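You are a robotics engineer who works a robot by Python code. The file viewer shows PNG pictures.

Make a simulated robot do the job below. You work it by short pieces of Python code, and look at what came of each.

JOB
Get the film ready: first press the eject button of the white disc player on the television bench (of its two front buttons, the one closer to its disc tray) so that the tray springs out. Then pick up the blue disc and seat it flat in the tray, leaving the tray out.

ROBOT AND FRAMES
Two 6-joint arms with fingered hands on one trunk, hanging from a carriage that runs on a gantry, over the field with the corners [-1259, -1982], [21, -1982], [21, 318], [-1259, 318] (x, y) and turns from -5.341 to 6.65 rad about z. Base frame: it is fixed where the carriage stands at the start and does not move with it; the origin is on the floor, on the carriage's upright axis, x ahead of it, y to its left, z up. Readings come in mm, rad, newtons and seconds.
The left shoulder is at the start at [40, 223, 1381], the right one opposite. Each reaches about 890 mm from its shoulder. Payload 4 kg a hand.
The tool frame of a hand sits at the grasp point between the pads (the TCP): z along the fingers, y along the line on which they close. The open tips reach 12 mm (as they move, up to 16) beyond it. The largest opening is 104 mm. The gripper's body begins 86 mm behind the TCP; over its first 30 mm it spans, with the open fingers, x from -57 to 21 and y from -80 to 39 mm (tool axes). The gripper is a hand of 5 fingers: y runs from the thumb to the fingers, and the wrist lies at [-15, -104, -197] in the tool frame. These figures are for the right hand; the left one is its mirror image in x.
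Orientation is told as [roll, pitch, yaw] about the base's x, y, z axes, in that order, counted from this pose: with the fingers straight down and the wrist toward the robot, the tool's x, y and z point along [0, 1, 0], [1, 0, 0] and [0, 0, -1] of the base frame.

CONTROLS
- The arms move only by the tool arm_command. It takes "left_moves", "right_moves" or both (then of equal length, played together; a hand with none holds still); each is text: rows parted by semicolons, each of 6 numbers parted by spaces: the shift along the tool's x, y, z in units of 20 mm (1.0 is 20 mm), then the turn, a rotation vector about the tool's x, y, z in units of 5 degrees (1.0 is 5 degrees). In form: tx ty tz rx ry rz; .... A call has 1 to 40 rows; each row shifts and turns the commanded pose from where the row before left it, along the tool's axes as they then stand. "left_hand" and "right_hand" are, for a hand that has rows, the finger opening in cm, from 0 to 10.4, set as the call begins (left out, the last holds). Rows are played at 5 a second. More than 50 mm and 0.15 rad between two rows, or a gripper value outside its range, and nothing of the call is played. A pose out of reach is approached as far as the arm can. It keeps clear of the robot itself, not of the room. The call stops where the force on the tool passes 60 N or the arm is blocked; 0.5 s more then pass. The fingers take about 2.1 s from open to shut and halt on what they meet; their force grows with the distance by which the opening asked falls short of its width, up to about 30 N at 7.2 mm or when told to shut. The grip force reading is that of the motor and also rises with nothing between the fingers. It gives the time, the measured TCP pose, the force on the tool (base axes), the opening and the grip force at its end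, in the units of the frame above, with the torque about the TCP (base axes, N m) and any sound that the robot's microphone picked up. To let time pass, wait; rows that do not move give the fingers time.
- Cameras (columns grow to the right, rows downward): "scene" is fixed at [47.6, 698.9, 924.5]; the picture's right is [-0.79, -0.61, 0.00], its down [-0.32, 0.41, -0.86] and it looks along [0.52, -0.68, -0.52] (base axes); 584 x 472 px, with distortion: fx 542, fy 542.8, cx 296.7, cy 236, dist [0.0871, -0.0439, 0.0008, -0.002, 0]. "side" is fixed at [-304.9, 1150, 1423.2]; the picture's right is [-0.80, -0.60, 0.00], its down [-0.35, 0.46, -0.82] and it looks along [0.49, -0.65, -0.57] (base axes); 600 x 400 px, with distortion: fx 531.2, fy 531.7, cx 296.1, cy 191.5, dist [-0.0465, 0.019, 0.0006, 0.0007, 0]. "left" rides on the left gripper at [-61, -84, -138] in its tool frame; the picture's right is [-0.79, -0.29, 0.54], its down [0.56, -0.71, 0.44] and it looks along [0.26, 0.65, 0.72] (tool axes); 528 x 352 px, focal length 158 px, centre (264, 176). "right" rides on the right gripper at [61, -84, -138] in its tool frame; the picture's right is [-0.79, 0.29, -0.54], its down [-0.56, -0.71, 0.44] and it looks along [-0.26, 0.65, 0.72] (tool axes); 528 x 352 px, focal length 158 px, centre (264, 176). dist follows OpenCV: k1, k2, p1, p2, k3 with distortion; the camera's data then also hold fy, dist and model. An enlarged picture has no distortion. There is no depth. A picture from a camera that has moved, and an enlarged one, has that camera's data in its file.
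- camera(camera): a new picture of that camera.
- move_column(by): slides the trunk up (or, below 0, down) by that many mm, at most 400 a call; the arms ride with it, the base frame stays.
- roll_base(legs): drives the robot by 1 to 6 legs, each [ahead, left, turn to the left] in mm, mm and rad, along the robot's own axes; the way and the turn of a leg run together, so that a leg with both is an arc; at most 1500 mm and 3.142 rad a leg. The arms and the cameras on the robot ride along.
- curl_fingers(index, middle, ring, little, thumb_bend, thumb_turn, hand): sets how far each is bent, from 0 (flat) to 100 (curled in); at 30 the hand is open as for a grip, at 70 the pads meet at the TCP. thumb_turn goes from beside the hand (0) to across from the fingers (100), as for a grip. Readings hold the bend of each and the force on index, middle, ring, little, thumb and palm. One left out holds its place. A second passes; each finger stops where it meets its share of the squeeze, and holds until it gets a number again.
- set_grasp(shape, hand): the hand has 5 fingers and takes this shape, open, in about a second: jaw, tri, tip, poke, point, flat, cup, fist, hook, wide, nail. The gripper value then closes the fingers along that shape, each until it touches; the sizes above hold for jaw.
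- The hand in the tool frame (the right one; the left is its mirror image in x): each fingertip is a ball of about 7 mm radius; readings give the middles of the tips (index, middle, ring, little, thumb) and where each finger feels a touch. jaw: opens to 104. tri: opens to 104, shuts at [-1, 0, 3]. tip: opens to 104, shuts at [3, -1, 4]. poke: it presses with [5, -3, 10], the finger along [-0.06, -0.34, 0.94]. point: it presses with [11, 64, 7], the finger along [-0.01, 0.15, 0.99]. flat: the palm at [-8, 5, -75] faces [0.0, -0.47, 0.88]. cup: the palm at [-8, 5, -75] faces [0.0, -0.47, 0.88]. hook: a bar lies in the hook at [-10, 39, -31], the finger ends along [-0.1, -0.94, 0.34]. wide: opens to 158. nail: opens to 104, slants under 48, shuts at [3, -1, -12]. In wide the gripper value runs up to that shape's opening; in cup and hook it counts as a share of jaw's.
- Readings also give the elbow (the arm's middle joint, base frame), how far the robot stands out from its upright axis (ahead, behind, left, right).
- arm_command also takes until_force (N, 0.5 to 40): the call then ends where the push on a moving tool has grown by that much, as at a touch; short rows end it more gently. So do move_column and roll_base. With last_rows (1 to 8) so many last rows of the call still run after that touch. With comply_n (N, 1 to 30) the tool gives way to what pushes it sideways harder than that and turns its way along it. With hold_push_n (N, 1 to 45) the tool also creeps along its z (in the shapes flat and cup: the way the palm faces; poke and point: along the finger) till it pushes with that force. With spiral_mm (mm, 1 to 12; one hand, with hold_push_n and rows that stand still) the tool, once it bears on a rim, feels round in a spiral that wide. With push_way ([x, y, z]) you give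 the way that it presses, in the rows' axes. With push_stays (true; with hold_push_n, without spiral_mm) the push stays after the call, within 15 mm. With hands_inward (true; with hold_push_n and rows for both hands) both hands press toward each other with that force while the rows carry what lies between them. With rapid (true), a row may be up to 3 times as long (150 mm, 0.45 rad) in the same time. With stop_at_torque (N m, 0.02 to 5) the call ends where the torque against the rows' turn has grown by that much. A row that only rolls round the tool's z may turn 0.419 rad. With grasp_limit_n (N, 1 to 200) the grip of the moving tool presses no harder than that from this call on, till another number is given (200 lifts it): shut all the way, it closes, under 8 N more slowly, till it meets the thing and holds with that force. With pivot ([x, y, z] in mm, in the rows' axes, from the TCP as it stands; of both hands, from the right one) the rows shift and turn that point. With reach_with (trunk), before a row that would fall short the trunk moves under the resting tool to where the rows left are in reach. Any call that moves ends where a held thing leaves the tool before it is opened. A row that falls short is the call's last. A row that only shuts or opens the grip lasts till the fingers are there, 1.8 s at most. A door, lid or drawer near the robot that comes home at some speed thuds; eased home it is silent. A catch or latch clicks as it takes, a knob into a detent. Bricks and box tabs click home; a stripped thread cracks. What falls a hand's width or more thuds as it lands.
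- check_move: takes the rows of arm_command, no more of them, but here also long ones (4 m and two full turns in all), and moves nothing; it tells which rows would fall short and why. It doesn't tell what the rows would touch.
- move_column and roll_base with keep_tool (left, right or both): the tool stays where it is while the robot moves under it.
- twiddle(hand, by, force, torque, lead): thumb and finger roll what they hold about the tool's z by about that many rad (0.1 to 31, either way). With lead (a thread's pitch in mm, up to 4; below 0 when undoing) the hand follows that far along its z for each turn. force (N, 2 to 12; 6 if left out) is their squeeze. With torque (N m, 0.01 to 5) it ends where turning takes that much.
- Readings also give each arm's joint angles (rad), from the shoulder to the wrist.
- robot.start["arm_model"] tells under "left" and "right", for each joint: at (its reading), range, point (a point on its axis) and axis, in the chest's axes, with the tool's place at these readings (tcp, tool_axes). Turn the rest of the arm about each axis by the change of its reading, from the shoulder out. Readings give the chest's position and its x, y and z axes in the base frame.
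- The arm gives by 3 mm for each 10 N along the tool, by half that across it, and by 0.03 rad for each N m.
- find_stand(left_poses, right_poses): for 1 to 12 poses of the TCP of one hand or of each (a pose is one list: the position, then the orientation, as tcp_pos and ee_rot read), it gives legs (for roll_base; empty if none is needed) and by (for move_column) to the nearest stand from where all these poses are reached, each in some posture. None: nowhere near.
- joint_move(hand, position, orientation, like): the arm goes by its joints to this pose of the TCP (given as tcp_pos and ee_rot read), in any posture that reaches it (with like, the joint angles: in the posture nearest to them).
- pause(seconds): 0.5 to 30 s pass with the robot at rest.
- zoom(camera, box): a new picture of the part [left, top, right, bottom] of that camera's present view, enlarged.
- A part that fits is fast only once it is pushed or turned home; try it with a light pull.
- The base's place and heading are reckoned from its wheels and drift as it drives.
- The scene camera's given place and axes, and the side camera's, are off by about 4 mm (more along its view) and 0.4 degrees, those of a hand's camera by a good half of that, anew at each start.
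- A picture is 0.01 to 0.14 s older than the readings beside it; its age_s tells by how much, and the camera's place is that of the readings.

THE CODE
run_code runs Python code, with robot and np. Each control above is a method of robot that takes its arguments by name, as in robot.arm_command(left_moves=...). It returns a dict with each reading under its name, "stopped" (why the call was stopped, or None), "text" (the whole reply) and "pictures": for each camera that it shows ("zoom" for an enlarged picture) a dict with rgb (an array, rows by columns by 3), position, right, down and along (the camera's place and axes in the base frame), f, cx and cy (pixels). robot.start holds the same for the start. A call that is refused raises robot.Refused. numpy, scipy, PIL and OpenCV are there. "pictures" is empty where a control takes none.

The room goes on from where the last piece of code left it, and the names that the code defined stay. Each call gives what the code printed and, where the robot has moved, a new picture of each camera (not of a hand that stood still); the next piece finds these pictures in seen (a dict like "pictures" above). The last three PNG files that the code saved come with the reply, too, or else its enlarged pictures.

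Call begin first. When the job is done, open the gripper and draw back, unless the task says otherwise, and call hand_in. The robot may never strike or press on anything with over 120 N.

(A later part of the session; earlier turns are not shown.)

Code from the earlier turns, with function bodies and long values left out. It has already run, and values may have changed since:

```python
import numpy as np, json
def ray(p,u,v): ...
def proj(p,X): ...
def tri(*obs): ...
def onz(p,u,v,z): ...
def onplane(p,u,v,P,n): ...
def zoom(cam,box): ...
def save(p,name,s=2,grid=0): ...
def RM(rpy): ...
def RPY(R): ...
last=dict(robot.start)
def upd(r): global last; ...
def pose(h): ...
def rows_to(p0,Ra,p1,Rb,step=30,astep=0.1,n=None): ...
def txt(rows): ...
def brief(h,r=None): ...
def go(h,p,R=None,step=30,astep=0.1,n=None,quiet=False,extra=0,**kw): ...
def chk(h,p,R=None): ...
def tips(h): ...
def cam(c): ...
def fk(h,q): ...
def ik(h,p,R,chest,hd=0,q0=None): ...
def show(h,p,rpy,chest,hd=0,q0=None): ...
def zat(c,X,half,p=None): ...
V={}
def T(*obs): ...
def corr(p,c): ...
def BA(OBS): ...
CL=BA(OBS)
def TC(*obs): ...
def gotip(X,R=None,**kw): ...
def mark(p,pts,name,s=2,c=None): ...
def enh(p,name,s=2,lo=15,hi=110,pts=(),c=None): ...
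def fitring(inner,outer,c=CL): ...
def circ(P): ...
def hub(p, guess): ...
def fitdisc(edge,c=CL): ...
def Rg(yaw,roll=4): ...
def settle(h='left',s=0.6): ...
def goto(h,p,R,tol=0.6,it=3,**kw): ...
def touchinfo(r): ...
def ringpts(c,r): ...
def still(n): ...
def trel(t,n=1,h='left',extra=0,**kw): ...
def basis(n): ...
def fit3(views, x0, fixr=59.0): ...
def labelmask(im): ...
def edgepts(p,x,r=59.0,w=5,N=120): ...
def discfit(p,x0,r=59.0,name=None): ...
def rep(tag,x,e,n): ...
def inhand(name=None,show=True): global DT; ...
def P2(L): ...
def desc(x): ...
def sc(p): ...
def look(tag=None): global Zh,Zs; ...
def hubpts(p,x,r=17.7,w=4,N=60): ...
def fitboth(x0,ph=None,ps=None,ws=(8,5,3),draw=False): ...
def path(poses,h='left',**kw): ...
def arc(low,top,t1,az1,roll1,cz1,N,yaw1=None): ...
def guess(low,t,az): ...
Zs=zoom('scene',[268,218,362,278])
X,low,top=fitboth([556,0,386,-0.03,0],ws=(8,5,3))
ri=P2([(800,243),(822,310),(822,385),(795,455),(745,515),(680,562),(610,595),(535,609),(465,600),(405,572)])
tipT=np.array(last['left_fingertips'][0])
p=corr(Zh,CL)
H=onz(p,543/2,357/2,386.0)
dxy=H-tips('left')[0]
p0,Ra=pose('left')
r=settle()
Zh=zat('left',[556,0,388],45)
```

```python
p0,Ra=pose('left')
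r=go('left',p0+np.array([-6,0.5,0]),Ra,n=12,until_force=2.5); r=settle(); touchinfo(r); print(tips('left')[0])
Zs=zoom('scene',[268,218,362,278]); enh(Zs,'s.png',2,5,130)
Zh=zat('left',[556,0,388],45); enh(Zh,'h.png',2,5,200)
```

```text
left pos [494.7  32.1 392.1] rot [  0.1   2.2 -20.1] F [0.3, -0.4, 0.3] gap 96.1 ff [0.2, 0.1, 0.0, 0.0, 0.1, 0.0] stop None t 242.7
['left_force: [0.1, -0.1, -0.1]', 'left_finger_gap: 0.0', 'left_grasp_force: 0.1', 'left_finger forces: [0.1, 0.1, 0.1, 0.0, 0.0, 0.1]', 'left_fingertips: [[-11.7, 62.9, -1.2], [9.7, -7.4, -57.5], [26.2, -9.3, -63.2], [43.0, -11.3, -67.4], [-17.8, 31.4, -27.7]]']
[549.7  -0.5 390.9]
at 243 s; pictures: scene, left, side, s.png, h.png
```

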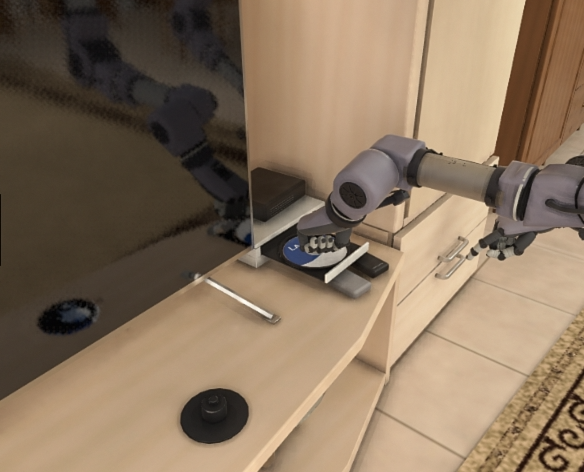

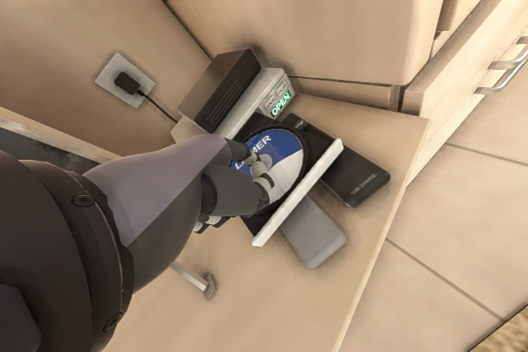

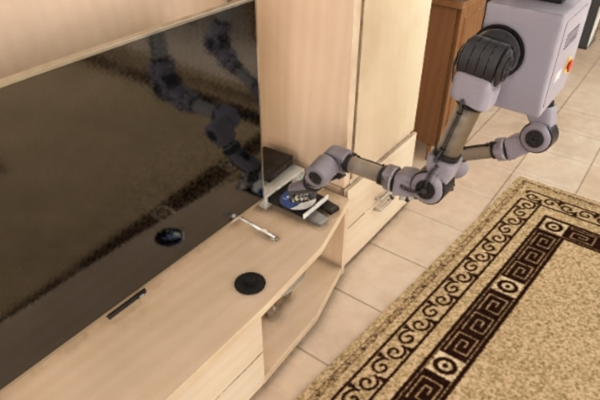

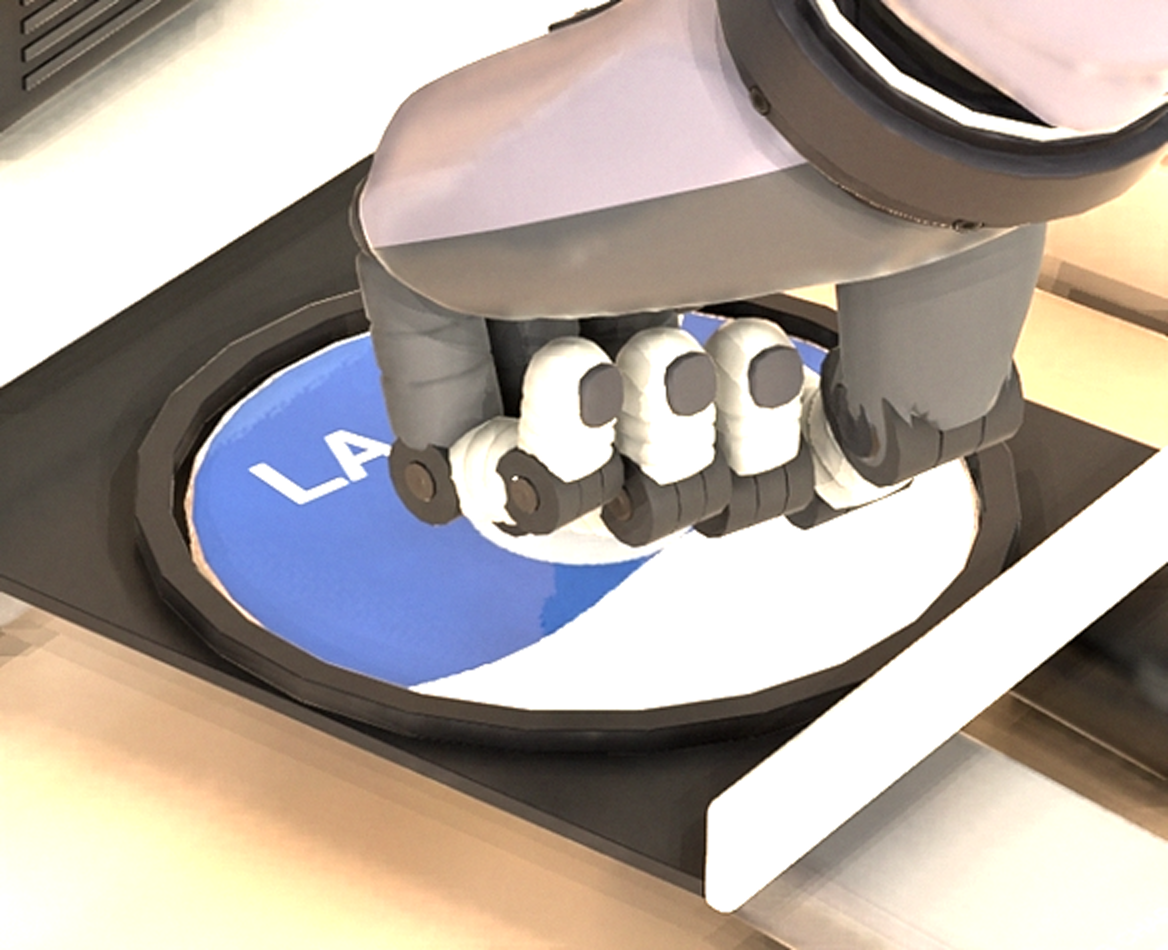

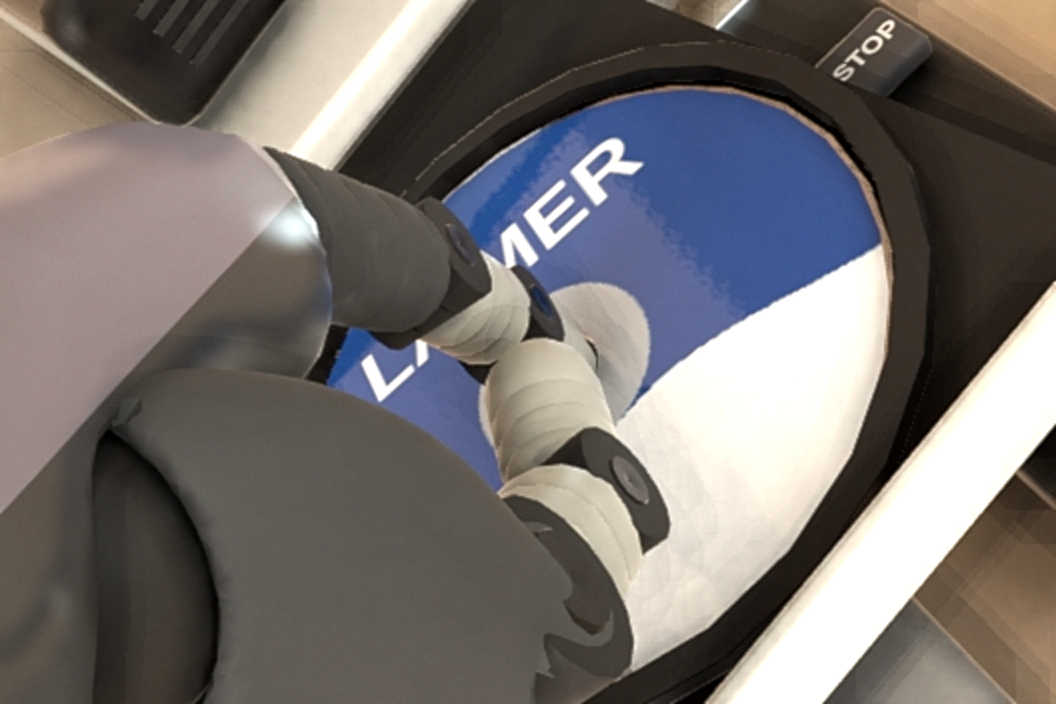

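```python
p0,Ra=pose('left')
r=go('left',p0+np.array([0,0,30]),Ra,step=4)
r=go('left',[480,95,480],[0,20,-10],step=15,astep=0.07); settle()
Zh=zat('left',[556,0,388],55); V[32]=Zh
rep('hand only',*discfit(corr(Zh,CL),[553,0,383,0,0])); enh(Zh,'h.png',2,5,150)
r=go('left',[330,150,530],[0,0,0],step=20,astep=0.07)
r=upd(robot.set_grasp(shape='jaw',hand='left')); r=settle(s=2.0); brief('left'); brief('right')
Zs=zoom('scene',[235,190,395,305]); enh(Zs,'s.png',2,5,220)
rep('scene only',*discfit(sc(Zs),[553,0,383,0,0]))
Zd=zoom('side',[260,170,345,227]); enh(Zd,'d.png',2,5,200)
```

```text
left pos [492.6  31.5 420.5] rot [  0.1   2.2 -20.1] F [-0.1, -0.4, 0.4] gap 0.0 ff [0.0, 0.0, 0.1, 0.0, 0.1, 0.0] stop None t 245.1
left pos [481.3  94.6 480.1] rot [ 0.1 19.7 -9.9] F [0.4, 0.1, -0.3] gap 0.0 ff [0.1, 0.1, 0.0, 0.0, 0.0, 0.1] stop None t 246.8
hand only [553.1  -0.3 380.1] tilt deg [-0.   0.3] rms 0.33 120
left pos [330.4 151.5 527.1] rot [0.  0.2 0.1] F [0.2, -0.3, 0.4] gap 0.0 ff [0.1, 0.0, 0.1, 0.1, 0.1, 0.0] stop None t 250.2
left pos [330.3 151.7 527.1] rot [0.  0.2 0.1] F [0.5, 0.1, 0.0] gap 103.7 ff [0.0, 0.0, 0.0, 0.1, 0.0, 0.1] stop None t 253.3
right pos [ 312.6 -337.1  278. ] rot [ -0.1 -15.   30. ] F [-0.3, 0.5, 0.4] gap 27.6 ff [0.0, 0.1, 0.0, 0.1, 0.0, 0.0] stop None t 253.3
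scene only [563.4 -15.5 374. ] tilt deg [ 0.9 -0.2] rms 0.36 84
at 253 s; pictures: scene, left, side, h.png, s.png, d.png
```

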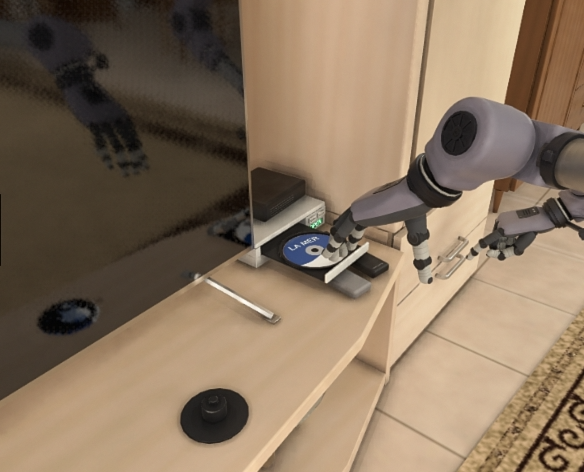

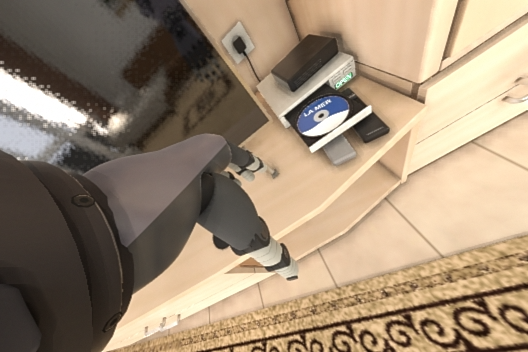

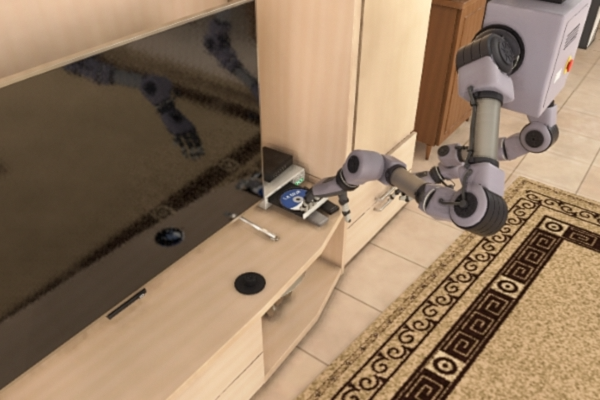

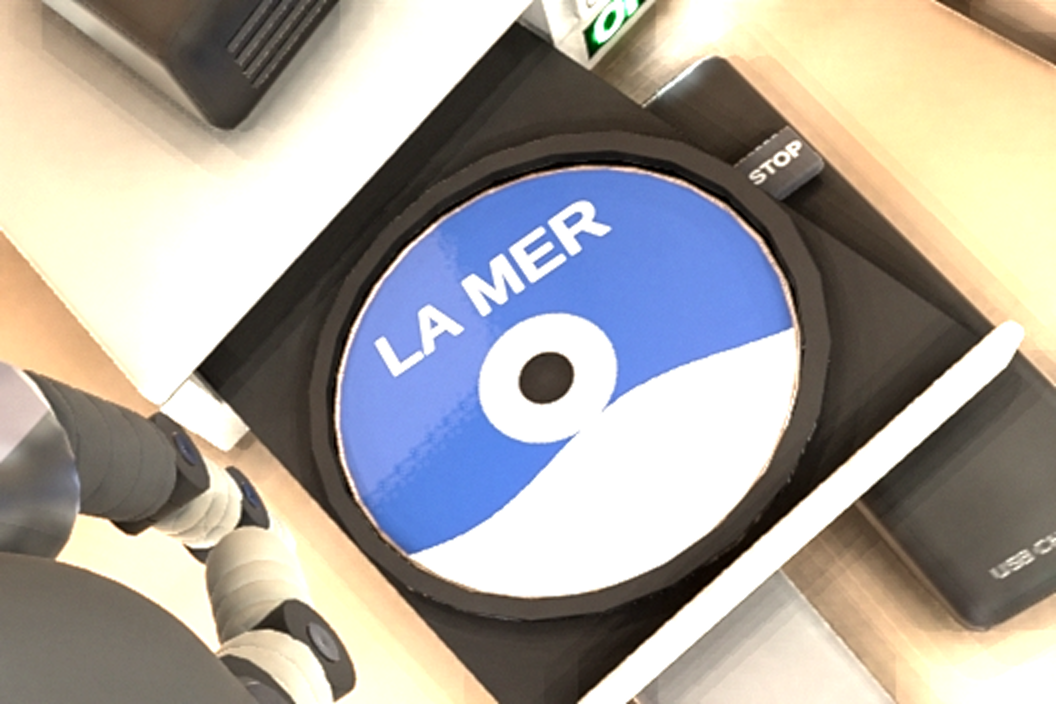

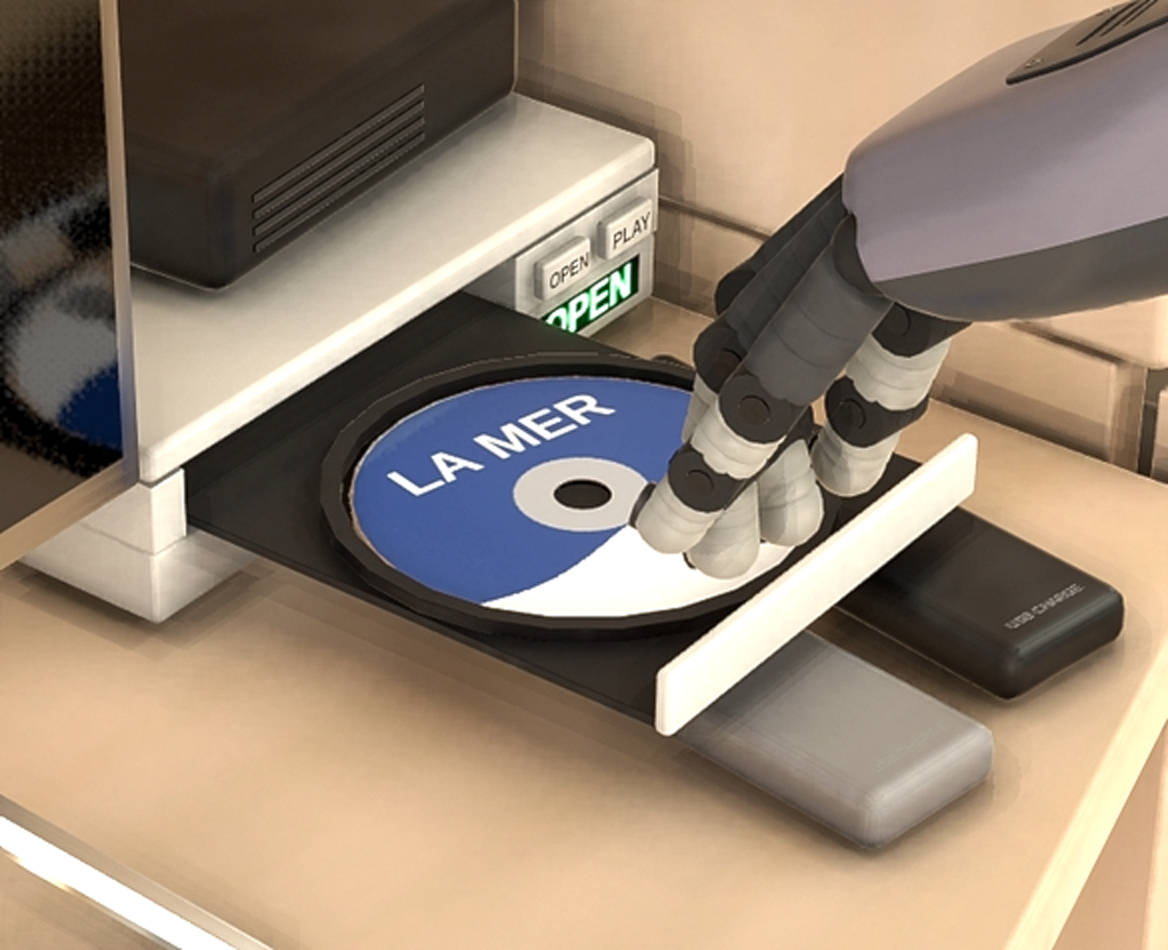

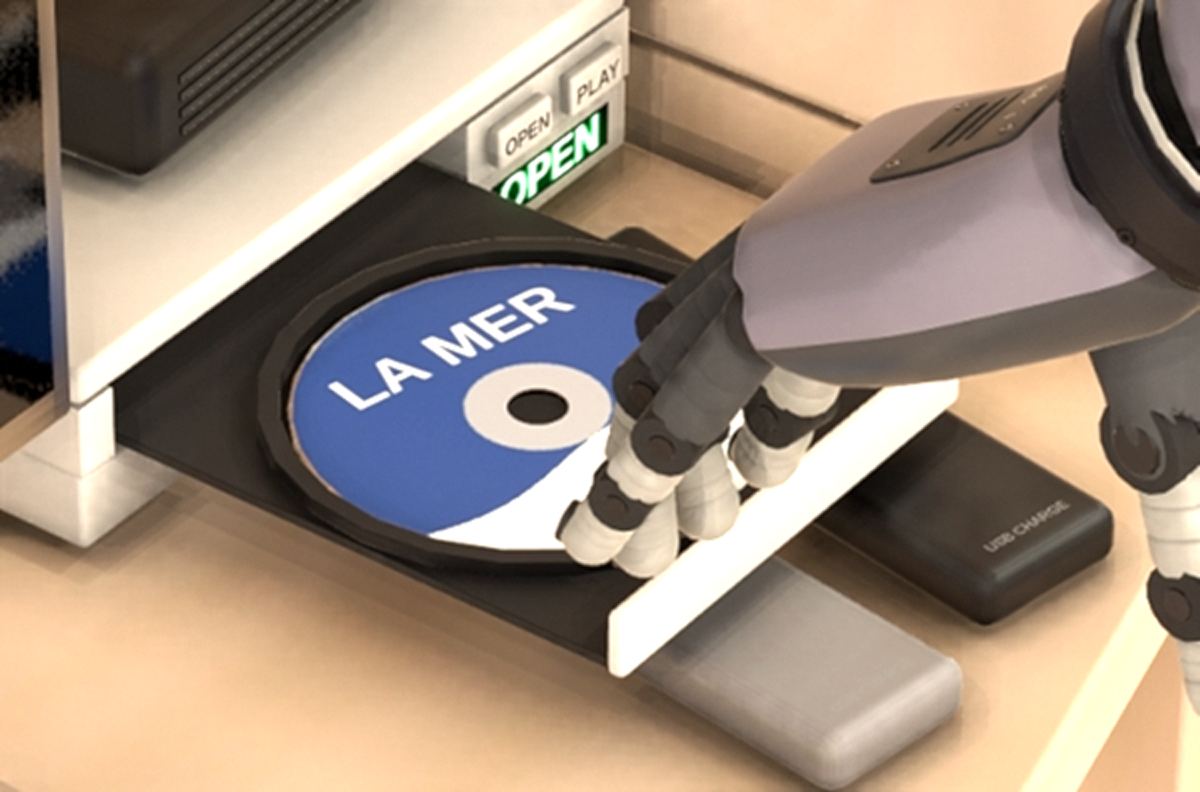

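```python
r=upd(robot.roll_base(legs=[[-160,0,0]]))
r=upd(robot.set_grasp(shape='jaw',hand='right')); r=settle(s=3.0); brief('left'); brief('right')
Zs=zoom('scene',[230,160,400,310]); save(Zs,'s.png',2)
rep('scene only',*discfit(sc(zoom('scene',[268,218,362,278])),[553,0,383,0,0]))
```

```text
left pos [163.4 151.8 528.4] rot [-0.1  0.3  0.2] F [0.1, 0.4, 0.0] gap 103.7 ff [0.0, 0.1, 0.1, 0.0, 0.0, 0.0] stop None t 258.7
right pos [ 145.  -336.9  277.4] rot [ -0.1 -15.   30. ] F [-0.5, -0.5, 0.1] gap 101.7 ff [0.0, 0.1, 0.0, 0.0, 0.1, 0.1] stop None t 258.7
scene only [563.4 -15.7 373.8] tilt deg [ 1.  -0.2] rms 0.36 114
at 259 s; pictures: scene, right, left, side, s.png
```

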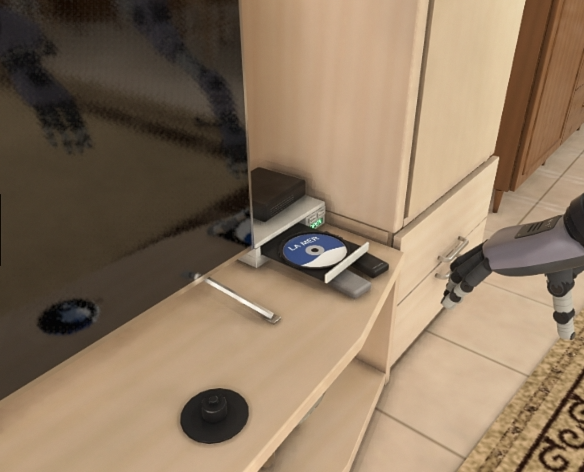

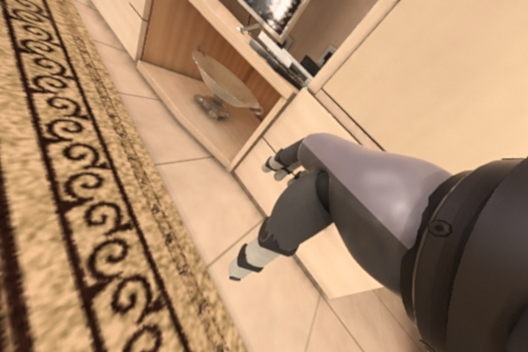

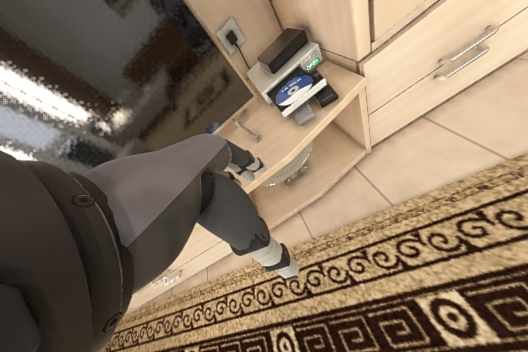

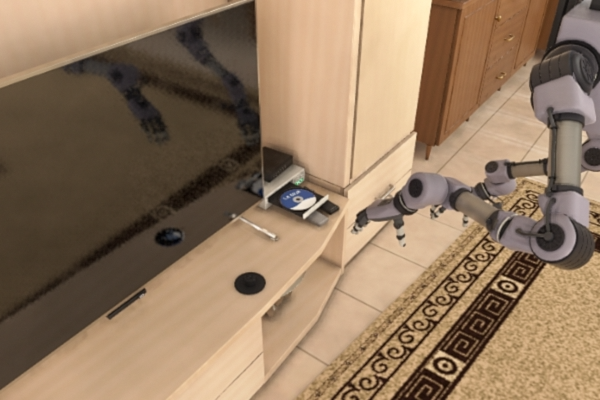

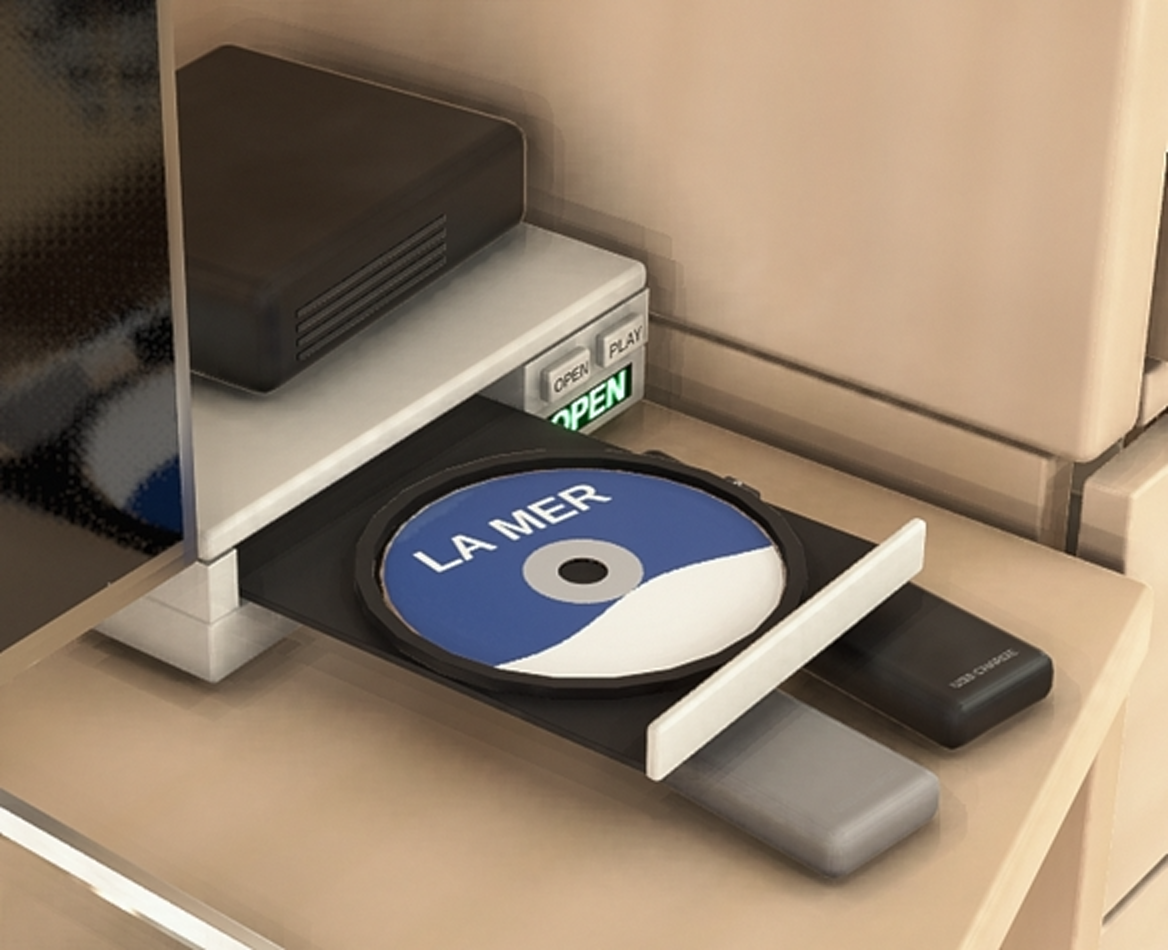

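Request:
hand_in()

```text
Handed in.
```

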